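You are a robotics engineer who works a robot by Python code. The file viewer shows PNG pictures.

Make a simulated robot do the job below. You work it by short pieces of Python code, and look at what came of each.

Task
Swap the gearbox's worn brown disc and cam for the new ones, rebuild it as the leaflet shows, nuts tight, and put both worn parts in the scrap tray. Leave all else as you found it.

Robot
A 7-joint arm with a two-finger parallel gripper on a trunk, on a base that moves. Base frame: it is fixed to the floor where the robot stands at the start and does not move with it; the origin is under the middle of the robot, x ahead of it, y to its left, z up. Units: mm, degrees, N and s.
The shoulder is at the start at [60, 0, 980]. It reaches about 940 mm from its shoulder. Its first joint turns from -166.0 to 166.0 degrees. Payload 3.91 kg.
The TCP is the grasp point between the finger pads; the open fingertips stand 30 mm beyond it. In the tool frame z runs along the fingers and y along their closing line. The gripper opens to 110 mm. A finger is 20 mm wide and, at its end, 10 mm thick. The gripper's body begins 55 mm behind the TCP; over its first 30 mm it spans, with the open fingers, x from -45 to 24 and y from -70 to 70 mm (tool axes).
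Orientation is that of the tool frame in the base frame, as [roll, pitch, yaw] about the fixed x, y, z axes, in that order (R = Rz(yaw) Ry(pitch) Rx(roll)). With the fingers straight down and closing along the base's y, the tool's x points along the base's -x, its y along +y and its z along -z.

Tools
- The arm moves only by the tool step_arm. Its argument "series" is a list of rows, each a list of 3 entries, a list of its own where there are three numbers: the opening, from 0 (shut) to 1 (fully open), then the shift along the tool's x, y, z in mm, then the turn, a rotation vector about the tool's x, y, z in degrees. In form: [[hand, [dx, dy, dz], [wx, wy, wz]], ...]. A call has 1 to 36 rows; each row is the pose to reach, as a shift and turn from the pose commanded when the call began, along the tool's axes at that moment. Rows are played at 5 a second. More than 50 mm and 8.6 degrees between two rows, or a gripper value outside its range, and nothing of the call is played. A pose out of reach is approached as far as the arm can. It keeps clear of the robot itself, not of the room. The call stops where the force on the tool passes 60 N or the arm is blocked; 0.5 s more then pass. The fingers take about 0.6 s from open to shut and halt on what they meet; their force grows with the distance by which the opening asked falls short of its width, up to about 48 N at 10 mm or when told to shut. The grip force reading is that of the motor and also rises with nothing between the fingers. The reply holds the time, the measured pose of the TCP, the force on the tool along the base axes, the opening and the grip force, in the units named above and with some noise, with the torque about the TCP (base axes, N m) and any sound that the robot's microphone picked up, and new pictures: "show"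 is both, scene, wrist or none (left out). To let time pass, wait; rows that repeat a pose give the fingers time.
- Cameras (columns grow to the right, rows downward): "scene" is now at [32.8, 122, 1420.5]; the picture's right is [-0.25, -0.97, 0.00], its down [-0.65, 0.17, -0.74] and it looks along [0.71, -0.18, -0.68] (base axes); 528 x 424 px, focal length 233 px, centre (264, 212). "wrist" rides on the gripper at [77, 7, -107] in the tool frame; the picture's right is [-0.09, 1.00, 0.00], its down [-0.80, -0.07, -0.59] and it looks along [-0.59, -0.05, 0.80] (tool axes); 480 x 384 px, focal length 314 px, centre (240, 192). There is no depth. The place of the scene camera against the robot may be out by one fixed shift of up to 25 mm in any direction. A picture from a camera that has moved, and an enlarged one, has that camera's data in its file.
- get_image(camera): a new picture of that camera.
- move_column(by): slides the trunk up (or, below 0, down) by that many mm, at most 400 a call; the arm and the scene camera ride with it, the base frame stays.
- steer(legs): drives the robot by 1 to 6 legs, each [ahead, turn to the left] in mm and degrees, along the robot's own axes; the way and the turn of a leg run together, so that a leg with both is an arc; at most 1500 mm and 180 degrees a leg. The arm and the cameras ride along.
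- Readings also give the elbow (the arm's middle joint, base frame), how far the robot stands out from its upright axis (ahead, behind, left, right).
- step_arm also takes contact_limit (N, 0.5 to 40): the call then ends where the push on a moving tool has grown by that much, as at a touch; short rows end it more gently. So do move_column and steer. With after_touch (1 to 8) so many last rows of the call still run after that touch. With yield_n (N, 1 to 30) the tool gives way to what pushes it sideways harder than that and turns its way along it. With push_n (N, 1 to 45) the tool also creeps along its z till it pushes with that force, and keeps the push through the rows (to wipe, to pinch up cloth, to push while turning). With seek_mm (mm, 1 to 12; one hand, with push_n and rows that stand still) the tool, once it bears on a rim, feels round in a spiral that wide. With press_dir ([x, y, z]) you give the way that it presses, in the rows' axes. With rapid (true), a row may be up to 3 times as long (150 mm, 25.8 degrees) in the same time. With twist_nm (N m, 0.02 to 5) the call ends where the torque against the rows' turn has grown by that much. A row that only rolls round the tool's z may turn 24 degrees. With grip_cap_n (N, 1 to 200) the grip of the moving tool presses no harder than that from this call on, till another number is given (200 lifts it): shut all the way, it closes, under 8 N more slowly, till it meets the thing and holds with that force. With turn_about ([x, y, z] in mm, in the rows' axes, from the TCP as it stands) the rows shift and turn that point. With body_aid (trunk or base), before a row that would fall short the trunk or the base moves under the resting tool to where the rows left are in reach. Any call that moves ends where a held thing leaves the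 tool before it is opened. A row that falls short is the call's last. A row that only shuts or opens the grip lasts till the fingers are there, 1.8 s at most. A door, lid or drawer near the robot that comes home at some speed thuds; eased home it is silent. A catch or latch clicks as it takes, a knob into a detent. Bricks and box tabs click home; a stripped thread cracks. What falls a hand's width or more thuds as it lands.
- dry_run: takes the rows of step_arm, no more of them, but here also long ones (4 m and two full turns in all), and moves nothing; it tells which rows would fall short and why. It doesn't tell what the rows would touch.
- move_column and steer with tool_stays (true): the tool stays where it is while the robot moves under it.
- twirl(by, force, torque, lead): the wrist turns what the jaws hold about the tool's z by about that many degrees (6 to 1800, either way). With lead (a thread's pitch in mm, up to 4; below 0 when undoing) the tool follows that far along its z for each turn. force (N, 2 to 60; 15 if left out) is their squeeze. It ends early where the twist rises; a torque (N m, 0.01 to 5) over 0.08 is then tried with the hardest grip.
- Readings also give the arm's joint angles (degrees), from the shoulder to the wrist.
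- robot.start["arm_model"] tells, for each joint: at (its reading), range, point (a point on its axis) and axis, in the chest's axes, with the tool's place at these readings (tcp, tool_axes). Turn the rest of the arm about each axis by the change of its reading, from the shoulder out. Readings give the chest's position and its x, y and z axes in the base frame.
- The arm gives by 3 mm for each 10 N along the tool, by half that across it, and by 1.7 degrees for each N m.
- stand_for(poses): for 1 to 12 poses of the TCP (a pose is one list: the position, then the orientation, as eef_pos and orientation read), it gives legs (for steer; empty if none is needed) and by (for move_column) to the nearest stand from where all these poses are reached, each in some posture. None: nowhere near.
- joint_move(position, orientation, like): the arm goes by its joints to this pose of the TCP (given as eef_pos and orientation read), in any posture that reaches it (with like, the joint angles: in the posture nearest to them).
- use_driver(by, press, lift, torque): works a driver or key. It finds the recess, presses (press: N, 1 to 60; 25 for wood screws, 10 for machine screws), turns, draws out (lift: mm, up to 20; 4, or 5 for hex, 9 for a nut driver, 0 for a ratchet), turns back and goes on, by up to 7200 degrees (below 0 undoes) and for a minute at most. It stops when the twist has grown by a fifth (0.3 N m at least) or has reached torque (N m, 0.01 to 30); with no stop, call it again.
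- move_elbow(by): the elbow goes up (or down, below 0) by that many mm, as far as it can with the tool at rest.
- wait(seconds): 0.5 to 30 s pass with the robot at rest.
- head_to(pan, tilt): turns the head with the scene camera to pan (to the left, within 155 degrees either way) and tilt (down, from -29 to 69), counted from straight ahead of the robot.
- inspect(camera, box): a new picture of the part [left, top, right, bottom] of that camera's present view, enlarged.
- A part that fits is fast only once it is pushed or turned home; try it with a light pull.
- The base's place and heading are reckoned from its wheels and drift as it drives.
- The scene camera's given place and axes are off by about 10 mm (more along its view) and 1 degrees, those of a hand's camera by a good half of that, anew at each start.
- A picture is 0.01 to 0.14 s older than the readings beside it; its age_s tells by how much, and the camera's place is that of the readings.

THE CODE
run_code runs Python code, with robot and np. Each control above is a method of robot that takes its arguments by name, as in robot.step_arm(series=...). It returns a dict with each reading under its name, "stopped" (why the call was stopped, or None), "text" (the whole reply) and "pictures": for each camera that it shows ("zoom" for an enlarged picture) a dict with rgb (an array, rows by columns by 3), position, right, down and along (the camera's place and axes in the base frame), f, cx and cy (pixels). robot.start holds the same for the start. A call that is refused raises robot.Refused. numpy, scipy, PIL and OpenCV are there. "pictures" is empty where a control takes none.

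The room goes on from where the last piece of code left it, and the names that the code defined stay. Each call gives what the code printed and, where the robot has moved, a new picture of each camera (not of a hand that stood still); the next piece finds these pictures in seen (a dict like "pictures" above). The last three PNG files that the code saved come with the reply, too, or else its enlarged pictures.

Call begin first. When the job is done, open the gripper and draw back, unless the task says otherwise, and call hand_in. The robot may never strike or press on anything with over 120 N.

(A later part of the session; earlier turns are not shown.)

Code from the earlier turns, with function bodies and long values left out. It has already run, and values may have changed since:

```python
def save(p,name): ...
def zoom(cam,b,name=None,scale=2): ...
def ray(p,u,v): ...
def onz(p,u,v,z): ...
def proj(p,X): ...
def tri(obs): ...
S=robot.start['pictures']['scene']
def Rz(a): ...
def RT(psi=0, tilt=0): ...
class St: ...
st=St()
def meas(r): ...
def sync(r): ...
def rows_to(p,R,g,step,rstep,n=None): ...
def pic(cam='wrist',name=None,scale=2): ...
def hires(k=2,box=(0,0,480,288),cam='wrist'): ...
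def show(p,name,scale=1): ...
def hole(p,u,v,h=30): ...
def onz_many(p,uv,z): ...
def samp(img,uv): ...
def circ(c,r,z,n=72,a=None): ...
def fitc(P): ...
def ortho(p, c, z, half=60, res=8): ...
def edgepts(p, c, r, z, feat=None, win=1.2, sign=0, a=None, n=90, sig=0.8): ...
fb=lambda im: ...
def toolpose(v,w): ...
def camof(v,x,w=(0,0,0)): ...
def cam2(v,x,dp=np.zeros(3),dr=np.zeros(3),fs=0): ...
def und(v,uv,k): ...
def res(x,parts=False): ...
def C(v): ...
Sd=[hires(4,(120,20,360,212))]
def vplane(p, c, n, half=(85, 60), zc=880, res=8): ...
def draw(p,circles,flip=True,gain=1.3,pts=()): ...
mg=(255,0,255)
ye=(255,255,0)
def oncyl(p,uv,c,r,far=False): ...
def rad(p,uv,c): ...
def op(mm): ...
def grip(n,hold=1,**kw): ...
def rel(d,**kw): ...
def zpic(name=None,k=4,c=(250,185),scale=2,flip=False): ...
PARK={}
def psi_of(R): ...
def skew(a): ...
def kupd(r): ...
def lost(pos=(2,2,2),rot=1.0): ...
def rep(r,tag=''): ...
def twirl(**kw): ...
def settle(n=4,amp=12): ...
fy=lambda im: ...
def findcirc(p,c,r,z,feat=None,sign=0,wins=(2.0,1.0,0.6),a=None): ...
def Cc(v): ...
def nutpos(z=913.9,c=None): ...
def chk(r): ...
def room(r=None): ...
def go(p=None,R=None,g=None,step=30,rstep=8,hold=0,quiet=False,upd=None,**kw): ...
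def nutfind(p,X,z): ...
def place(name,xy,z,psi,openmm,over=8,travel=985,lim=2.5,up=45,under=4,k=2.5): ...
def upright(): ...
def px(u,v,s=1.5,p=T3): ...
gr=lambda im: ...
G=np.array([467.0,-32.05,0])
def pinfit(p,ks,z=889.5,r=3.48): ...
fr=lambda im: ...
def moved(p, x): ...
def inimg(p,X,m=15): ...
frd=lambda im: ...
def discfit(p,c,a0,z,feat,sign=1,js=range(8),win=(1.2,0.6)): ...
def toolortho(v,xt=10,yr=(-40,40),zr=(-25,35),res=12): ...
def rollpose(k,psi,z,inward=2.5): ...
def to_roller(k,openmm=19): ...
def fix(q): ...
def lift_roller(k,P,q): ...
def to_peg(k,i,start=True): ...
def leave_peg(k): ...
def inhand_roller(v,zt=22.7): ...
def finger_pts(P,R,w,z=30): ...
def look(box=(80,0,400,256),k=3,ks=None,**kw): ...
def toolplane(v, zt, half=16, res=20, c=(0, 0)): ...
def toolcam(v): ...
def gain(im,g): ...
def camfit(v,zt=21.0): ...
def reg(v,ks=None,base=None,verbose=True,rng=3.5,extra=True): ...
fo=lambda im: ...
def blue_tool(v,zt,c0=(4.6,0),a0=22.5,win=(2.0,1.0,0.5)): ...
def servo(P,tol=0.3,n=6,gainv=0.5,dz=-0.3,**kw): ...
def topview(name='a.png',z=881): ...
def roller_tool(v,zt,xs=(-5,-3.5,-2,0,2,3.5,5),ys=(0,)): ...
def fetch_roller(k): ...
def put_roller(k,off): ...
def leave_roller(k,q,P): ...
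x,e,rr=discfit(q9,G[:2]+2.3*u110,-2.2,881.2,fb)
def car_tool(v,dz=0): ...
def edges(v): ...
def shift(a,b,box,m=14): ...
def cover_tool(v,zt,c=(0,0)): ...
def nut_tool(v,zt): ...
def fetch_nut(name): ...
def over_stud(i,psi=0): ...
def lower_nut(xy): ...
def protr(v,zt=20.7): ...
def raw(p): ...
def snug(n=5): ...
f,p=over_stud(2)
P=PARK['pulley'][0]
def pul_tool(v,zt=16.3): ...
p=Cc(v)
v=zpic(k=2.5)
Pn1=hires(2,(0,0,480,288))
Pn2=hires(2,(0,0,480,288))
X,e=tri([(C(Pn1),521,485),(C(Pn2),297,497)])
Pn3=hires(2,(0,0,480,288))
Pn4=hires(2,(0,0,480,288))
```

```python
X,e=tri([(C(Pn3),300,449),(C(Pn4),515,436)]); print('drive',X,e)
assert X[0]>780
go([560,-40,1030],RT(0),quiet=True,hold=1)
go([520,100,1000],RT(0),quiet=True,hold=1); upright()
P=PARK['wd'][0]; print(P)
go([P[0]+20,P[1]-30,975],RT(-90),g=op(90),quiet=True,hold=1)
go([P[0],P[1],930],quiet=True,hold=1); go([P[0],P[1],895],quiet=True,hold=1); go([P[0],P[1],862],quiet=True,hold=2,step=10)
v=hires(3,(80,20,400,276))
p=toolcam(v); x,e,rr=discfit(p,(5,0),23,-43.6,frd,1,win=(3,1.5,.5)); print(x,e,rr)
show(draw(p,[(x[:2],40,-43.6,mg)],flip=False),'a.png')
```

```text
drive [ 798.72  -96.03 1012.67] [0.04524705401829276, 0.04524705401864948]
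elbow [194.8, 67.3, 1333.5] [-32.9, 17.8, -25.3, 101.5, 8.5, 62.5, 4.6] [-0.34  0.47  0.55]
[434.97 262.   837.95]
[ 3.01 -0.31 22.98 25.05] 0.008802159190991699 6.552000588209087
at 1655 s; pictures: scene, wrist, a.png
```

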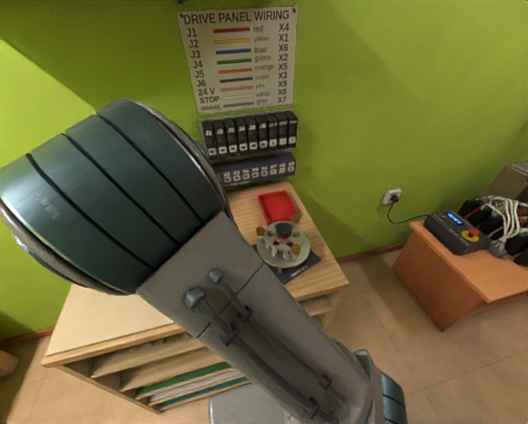

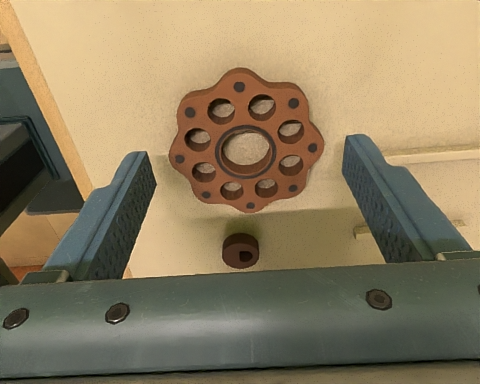

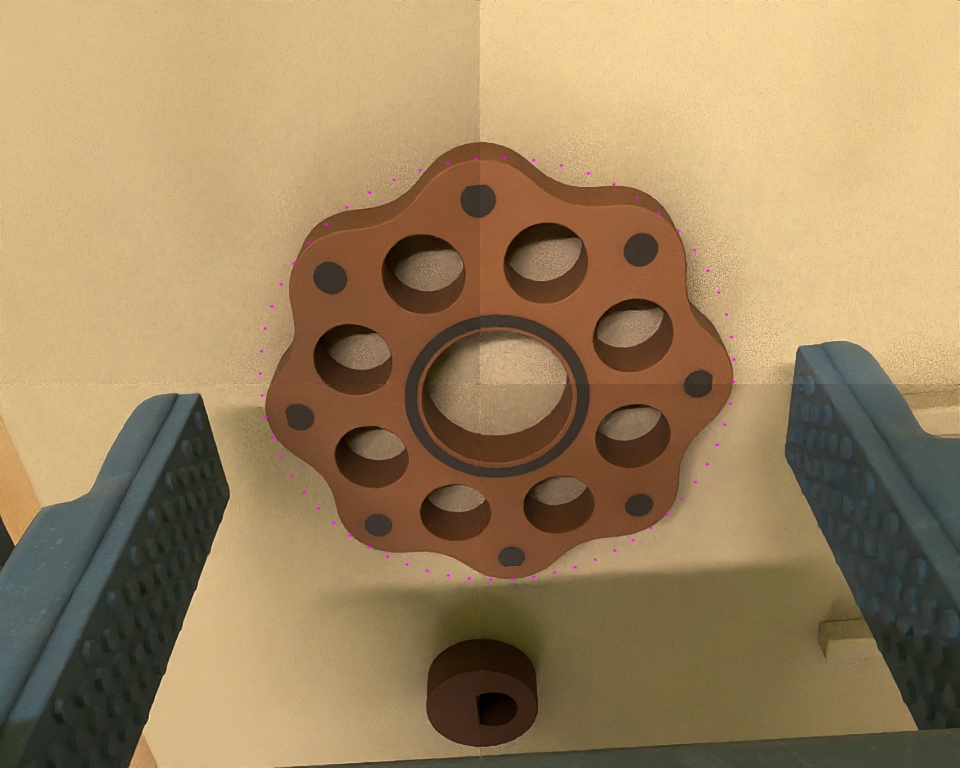

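```python
Pn=st.p+Rz(-90)@np.array([3.7,-0.3,0])
r=go([Pn[0],Pn[1],838.8],step=3,contact_limit=3,hold=1)
r=grip(25,hold=2); assert 77<r['width']<82
rel([0,0,20],step=5,hold=1,quiet=True)
go([st.p[0],st.p[1],985],quiet=True,hold=1); go([600,60,985],quiet=True,hold=1)
go([678,-74,975],quiet=True,hold=1); go([678,-74,920],quiet=True,hold=1); go([678,-74,872],quiet=True,hold=1,step=15)
pic('wrist','a.png')
r=go([678,-74,850],step=4,contact_limit=3,hold=1); assert not r['stopped']
r=go([678,-74,833],step=1.2,contact_limit=2.5,hold=1)
```

```text
t=1657.2 cmd [434.62 258.38 838.8 ] d [ 0.07 -0.33  0.65] r [ 0.  -0.   0.1] F [0.2, -0.3, -1.4] T [0.0, 0.03, -0.03] w 90.0 gf 0.1 []
grip t=1658.4 cmd [434.62 258.38 838.8 ] d [0.17 0.07 0.65] r [-0.  -0.1 -0. ] F [0.0, -0.1, -0.1] T [0.02, 0.0, 0.02] w 79.5 gf 22.4 ['mean force: [0.24, -0.18, 0.05]']
 t=1669.0 cmd [678. -74. 850.] d [-0.11 -0.75 -0.05] r [ 0. -0. -0.] F [-0.1, 0.4, -0.1] T [-0.03, 0.0, -0.01] w 79.5 gf 22.2 []
 t=1672.8 cmd [678.   -74.   835.55] d [ 0.99 -0.15  0.  ] r [-0.  -0.1 -0. ] F [-0.5, -0.5, 0.6] T [-0.01, -0.04, 0.0] w 79.5 gf 22.9 ['stopped in row 16: TOUCH']
at 1673 s; pictures: scene, wrist, a.png
```

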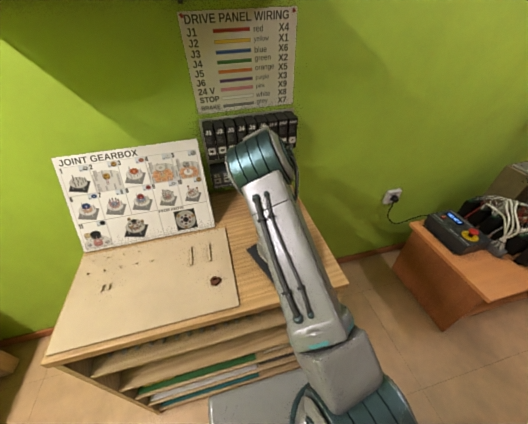

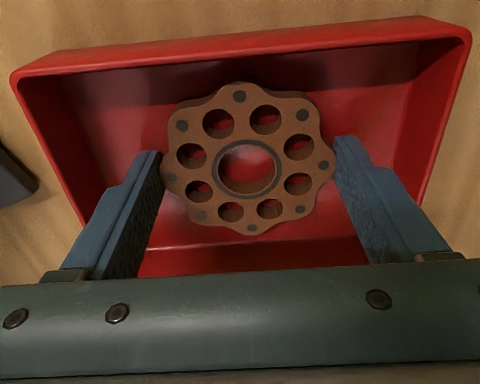

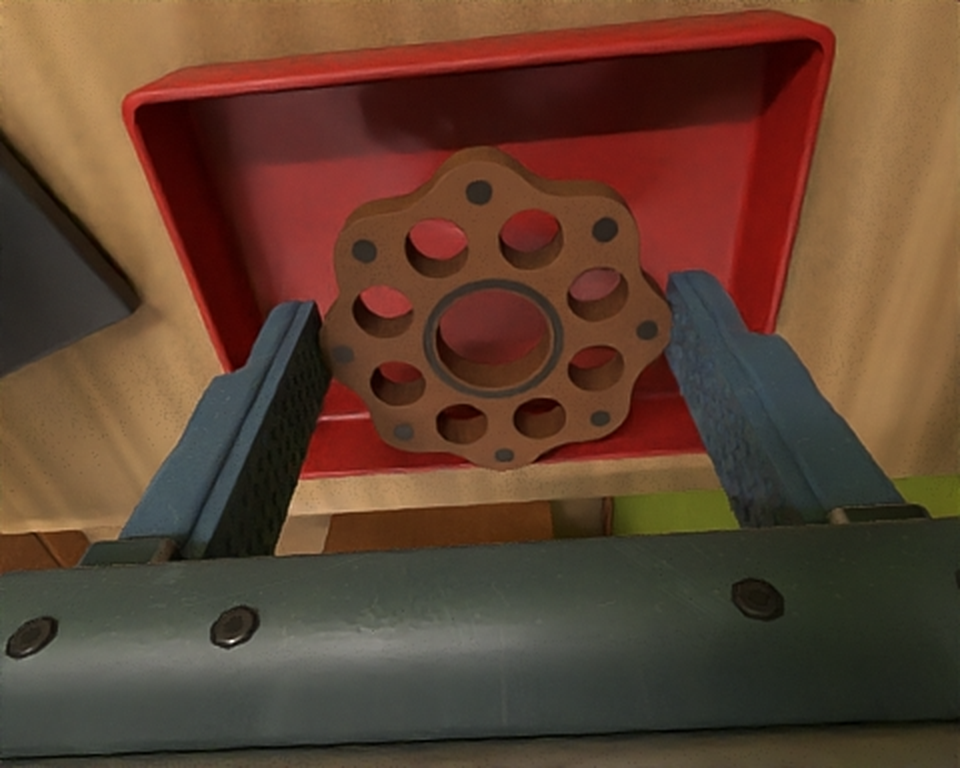

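```python
go(g=op(88),hold=2,quiet=True)
rel([0,0,35],step=6,hold=1,quiet=True); go([670,-74,990],quiet=True,hold=1)
go([560,80,995],RT(-45),quiet=True,hold=1)
P=PARK['wc'][0]
go([P[0],P[1],960],RT(0),g=op(38),quiet=True,hold=1); go([P[0],P[1],910],quiet=True,hold=1); go([P[0],P[1],870],quiet=True,hold=1)
r=go([P[0],P[1],839.3],step=4,contact_limit=3,hold=2)
v=zpic('a.png',k=4,c=(245,165))
r=grip(20,hold=2); assert 22<r['width']<26
rel([0,0,20],step=5,hold=1,quiet=True)
go([st.p[0],st.p[1],985],quiet=True,hold=1); go([600,60,985],quiet=True,hold=1)
go([626,-97,985],quiet=True,hold=1); go([626,-97,920],quiet=True,hold=1); go([626,-97,868],quiet=True,hold=2,step=15)
v=hires(2,(0,0,480,288)); p=Cc(v)
pts=[(X,ye) for X in circ((626,-97),12.2,804.5,24)]+finger_pts(np.array([626,-97,835.5]),RT(0),32)
show(draw(p,[],flip=False,pts=pts)[:600],'b.png')
```

```text
t=1685.3 cmd [424.98 180.03 839.3 ] d [-0.69  0.12 -0.85] r [0.  0.  0.2] F [0.2, 0.3, -0.5] T [0.03, 0.03, -0.01] w 38.3 gf 0.0 ['mean force: [0.18, -0.17, -0.23]']
grip t=1686.9 cmd [424.98 180.03 839.3 ] d [-0.79 -0.18 -1.15] r [0.  0.  0.2] F [-1.0, 0.5, 0.2] T [-0.04, 0.03, 0.0] w 23.9 gf 16.9 ['mean force: [-0.09, -0.14, -0.02]']
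at 1696 s; pictures: scene, wrist, a.png, b.png
```

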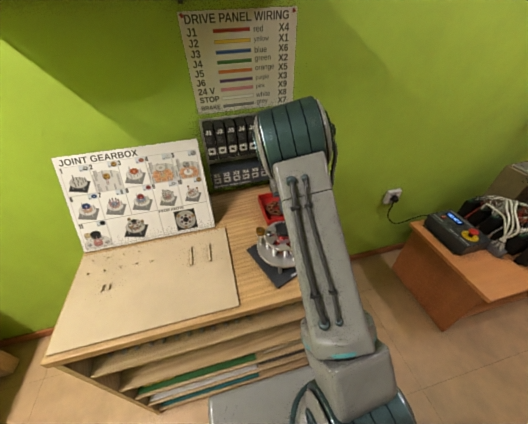

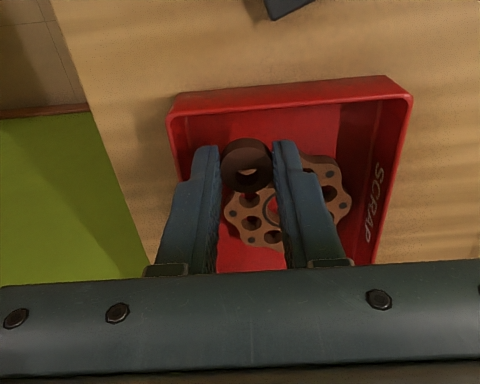

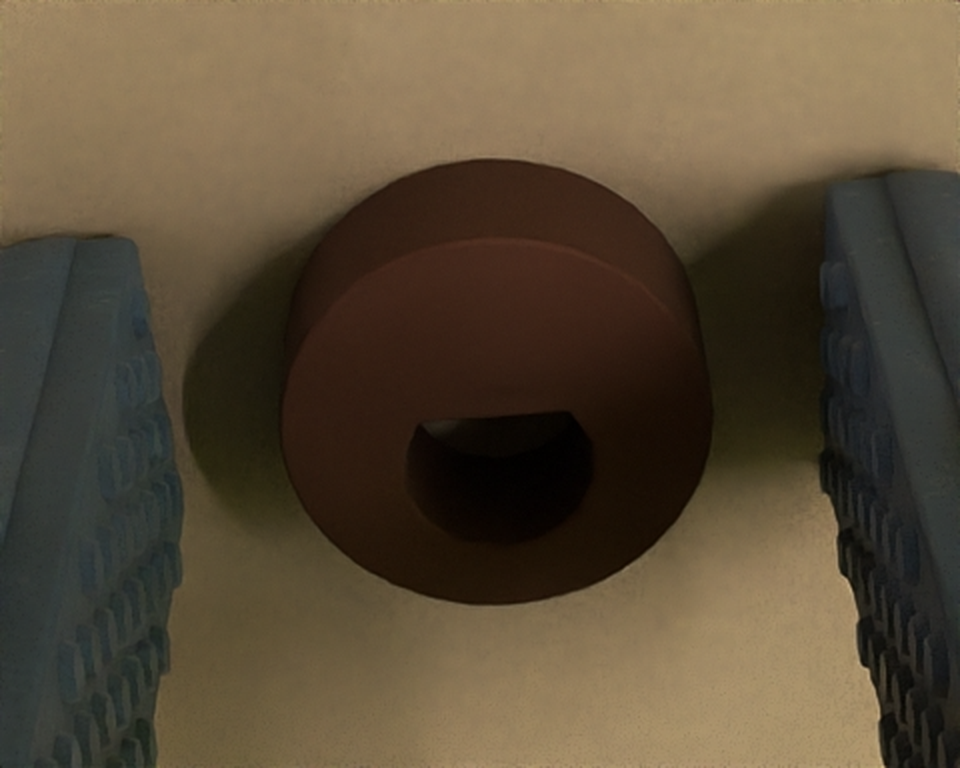

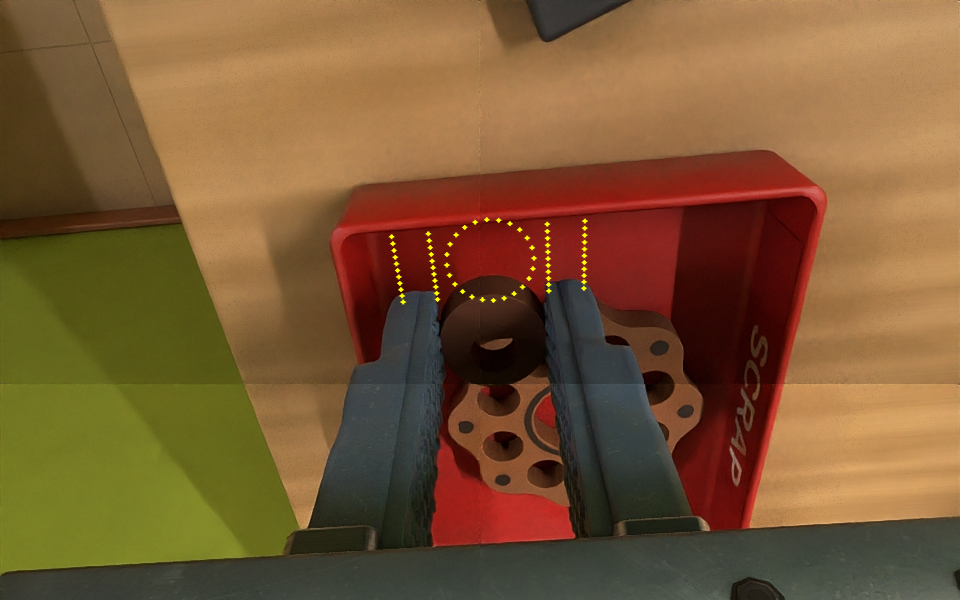

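```python
r=go([624.5,-97,845],step=3,contact_limit=2.5,hold=1); assert not r['stopped']
r=go([624.5,-97,831],step=1.2,contact_limit=2.5,hold=1); assert r['stopped'] and st.p[2]<838.5
go(g=op(31),hold=2,quiet=True)
rel([0,0,35],step=6,hold=1,quiet=True); go([624.5,-80,960],quiet=True,hold=1,g=1)
pic('wrist','a.png')
go([600,-60,1000],quiet=True,hold=1)
go([G[0]+5,G[1],1000],RT(0,0),quiet=True,hold=1)
go([G[0]+10,G[1],985],RT(0,22),quiet=True,hold=2); Fin=hires(3,(80,0,400,256)); show(ortho(C(Fin),G,905,90,5.5),'b.png')
go([467,60,1000],RT(-90,0),quiet=True,hold=1)
go([467,100,945],RT(-90,-30),hold=3,quiet=True); Fs=hires(4,(135,100,375,292))
show(np.hstack([draw(C(Sd[1]),[])[100:720,120:880],draw(C(Fs),[])[100:720,120:880]]),'c.png')
```

```text
t=1698.2 cmd [624.5 -97.  845. ] d [-0.31 -0.45 -0.15] r [0.  0.  0.2] F [0.1, -0.2, -0.1] T [-0.01, 0.0, -0.01] w 23.9 gf 17.2 []
 t=1700.8 cmd [624.5  -97.   835.65] d [-0.01  0.15  0.  ] r [0.  0.  0.2] F [0.1, 1.0, 1.0] T [-0.04, 0.03, -0.03] w 23.9 gf 17.6 ['stopped in row 10: TOUCH']
at 1713 s; pictures: scene, wrist, a.png, b.png, c.png
```

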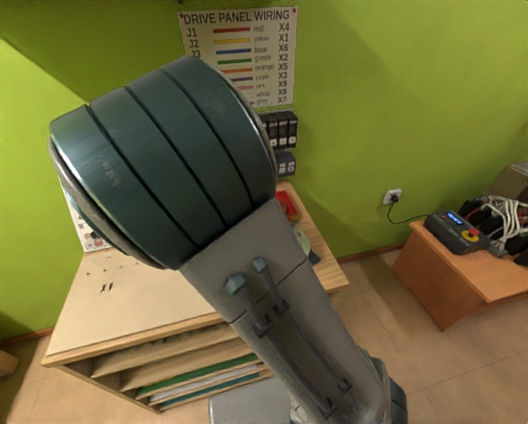

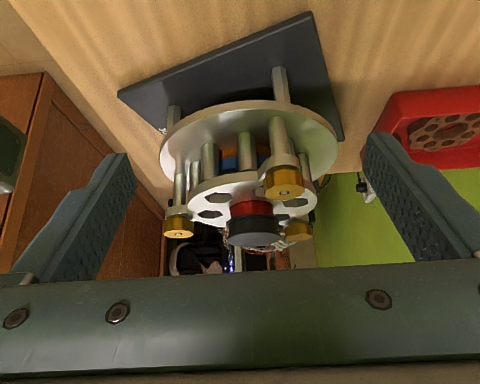

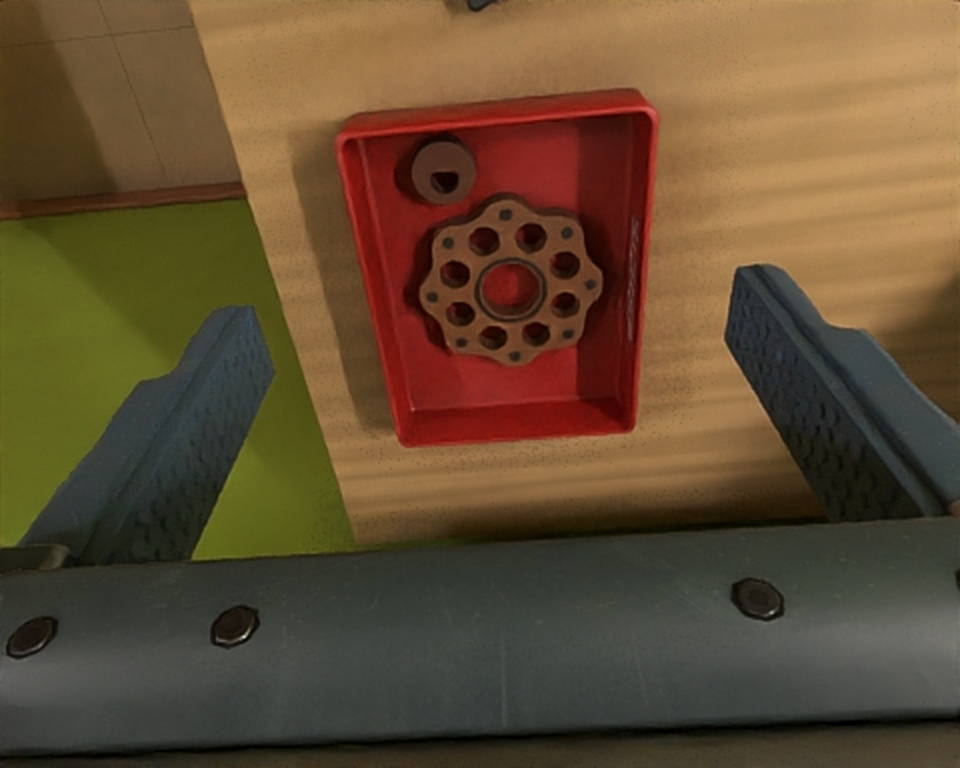

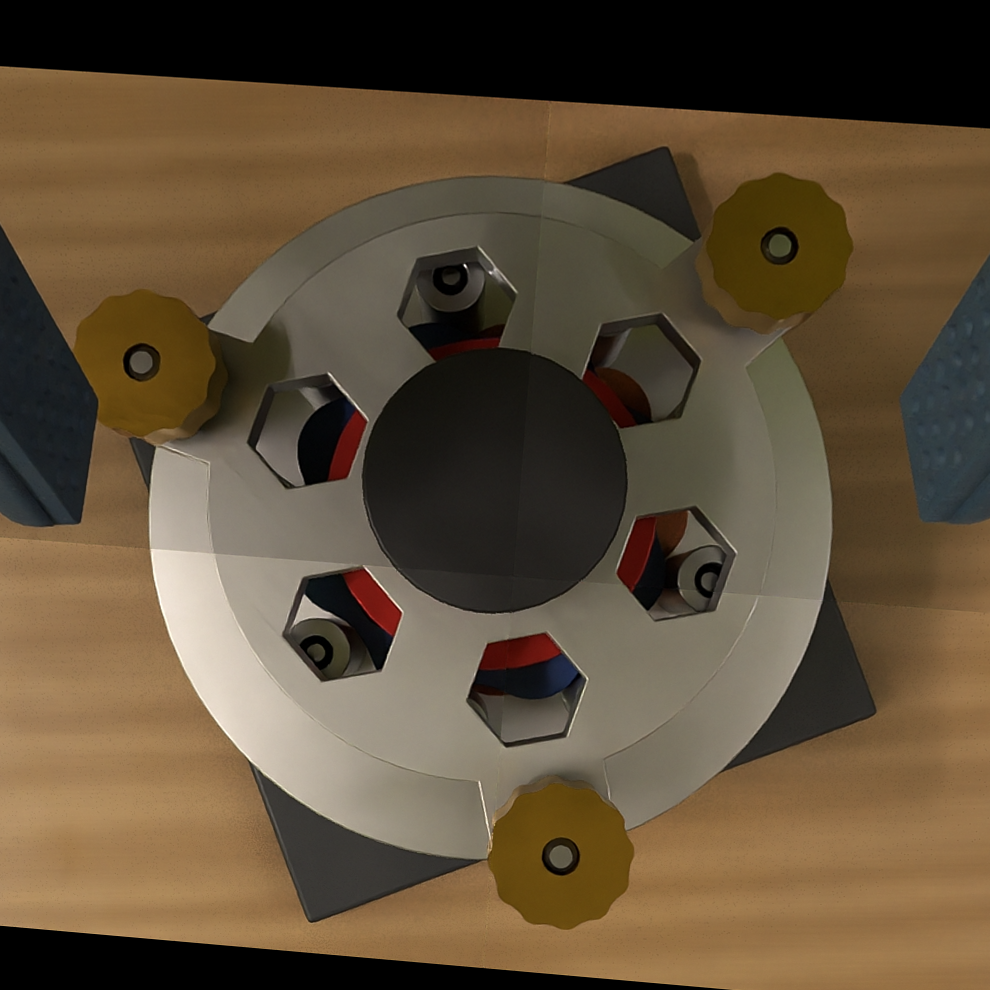

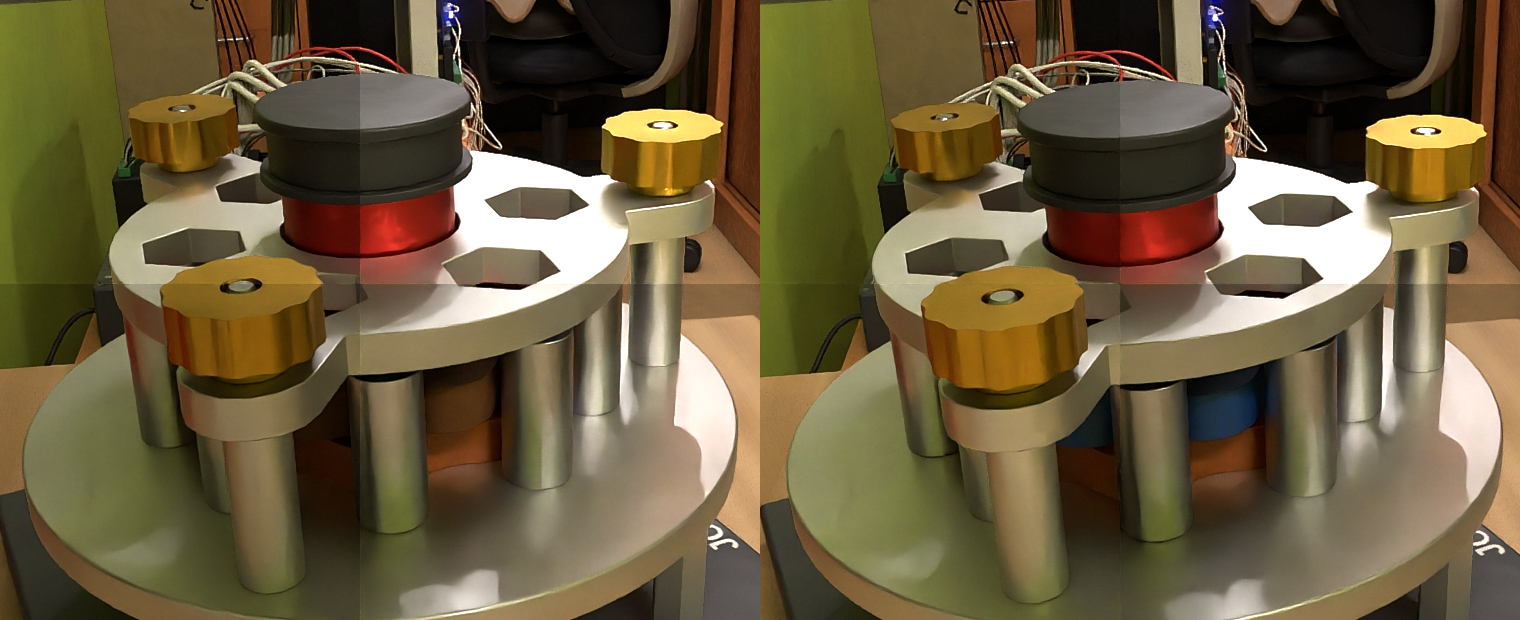

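```python
go([460,100,1040],RT(-90,0),quiet=True,hold=1)
go([420,0,1060],RT(0),quiet=True,hold=1)
r=go([370,-190,1060],RT(0),g=1,hold=2)
s=pic('scene')
show(np.hstack([S['rgb'][100:400,0:380],s['rgb'][100:400,0:380]]),'a.png',2)
zoom('scene',[235,180,335,290],'b.png');
```

```text
t=1719.2 cmd [ 370. -190. 1060.] d [-0.81  0.55  1.15] r [ 0.1 -0.1  0.2] F [0.2, -0.2, 0.0] T [-0.04, -0.01, 0.0] w 109.9 gf 0.0 ['mean force: [0.33, -0.94, -0.33]']
at 1719 s; pictures: scene, wrist, a.png, b.png
```

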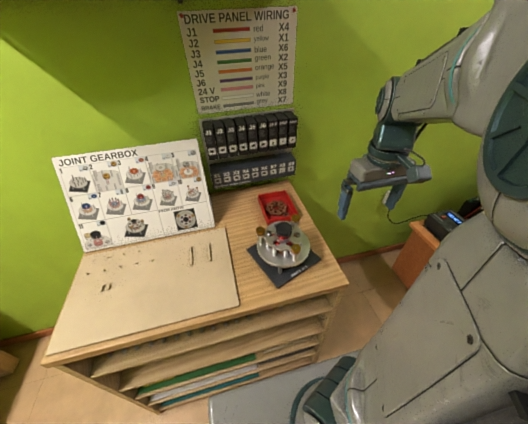

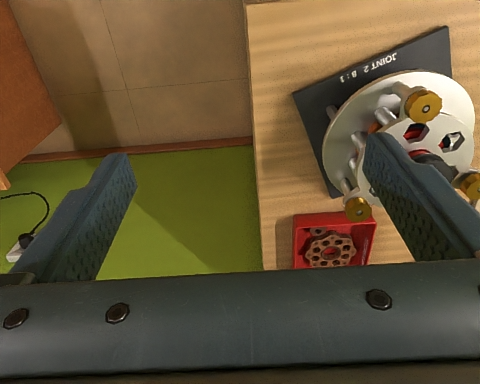

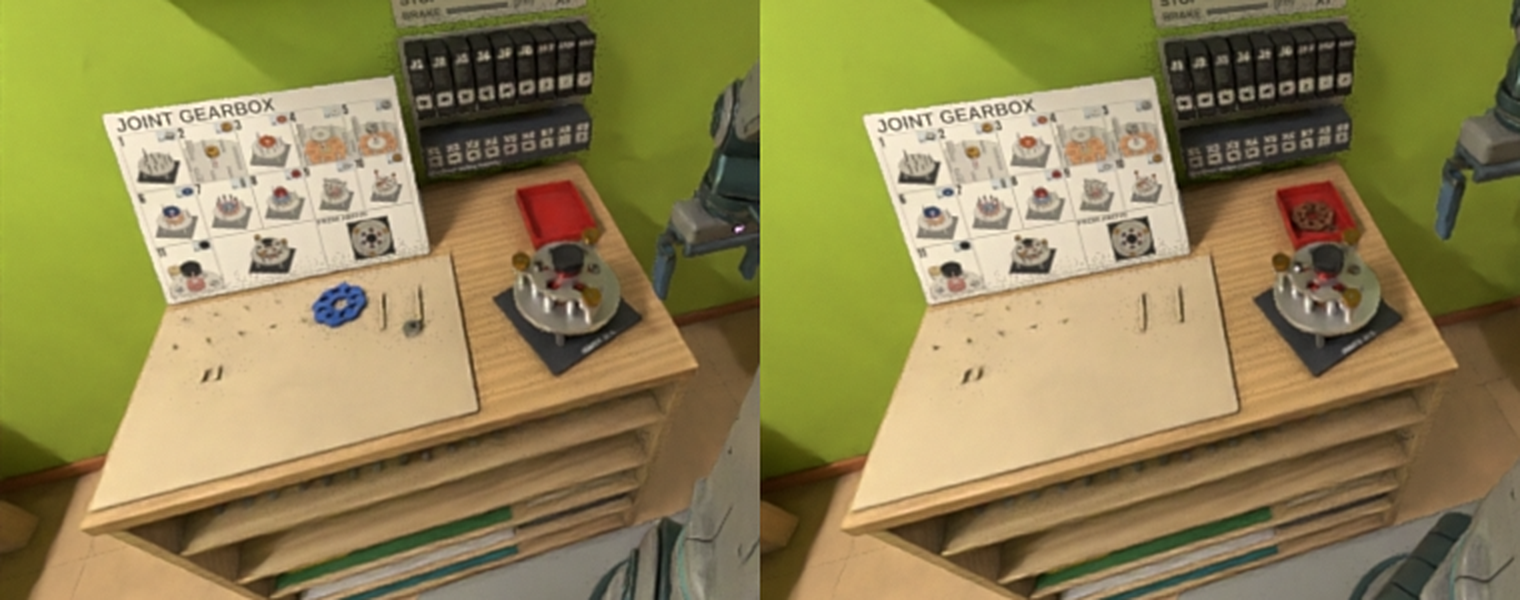

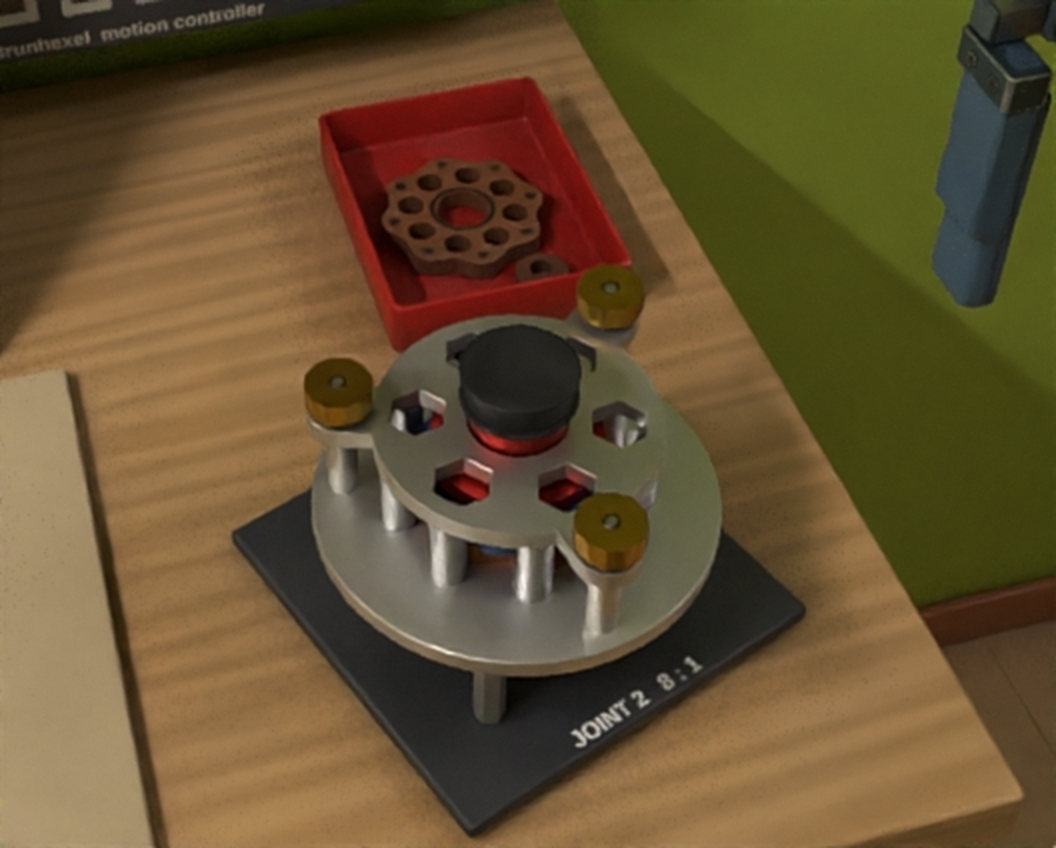

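Request:
hand_in()

```text
Handed in.
```

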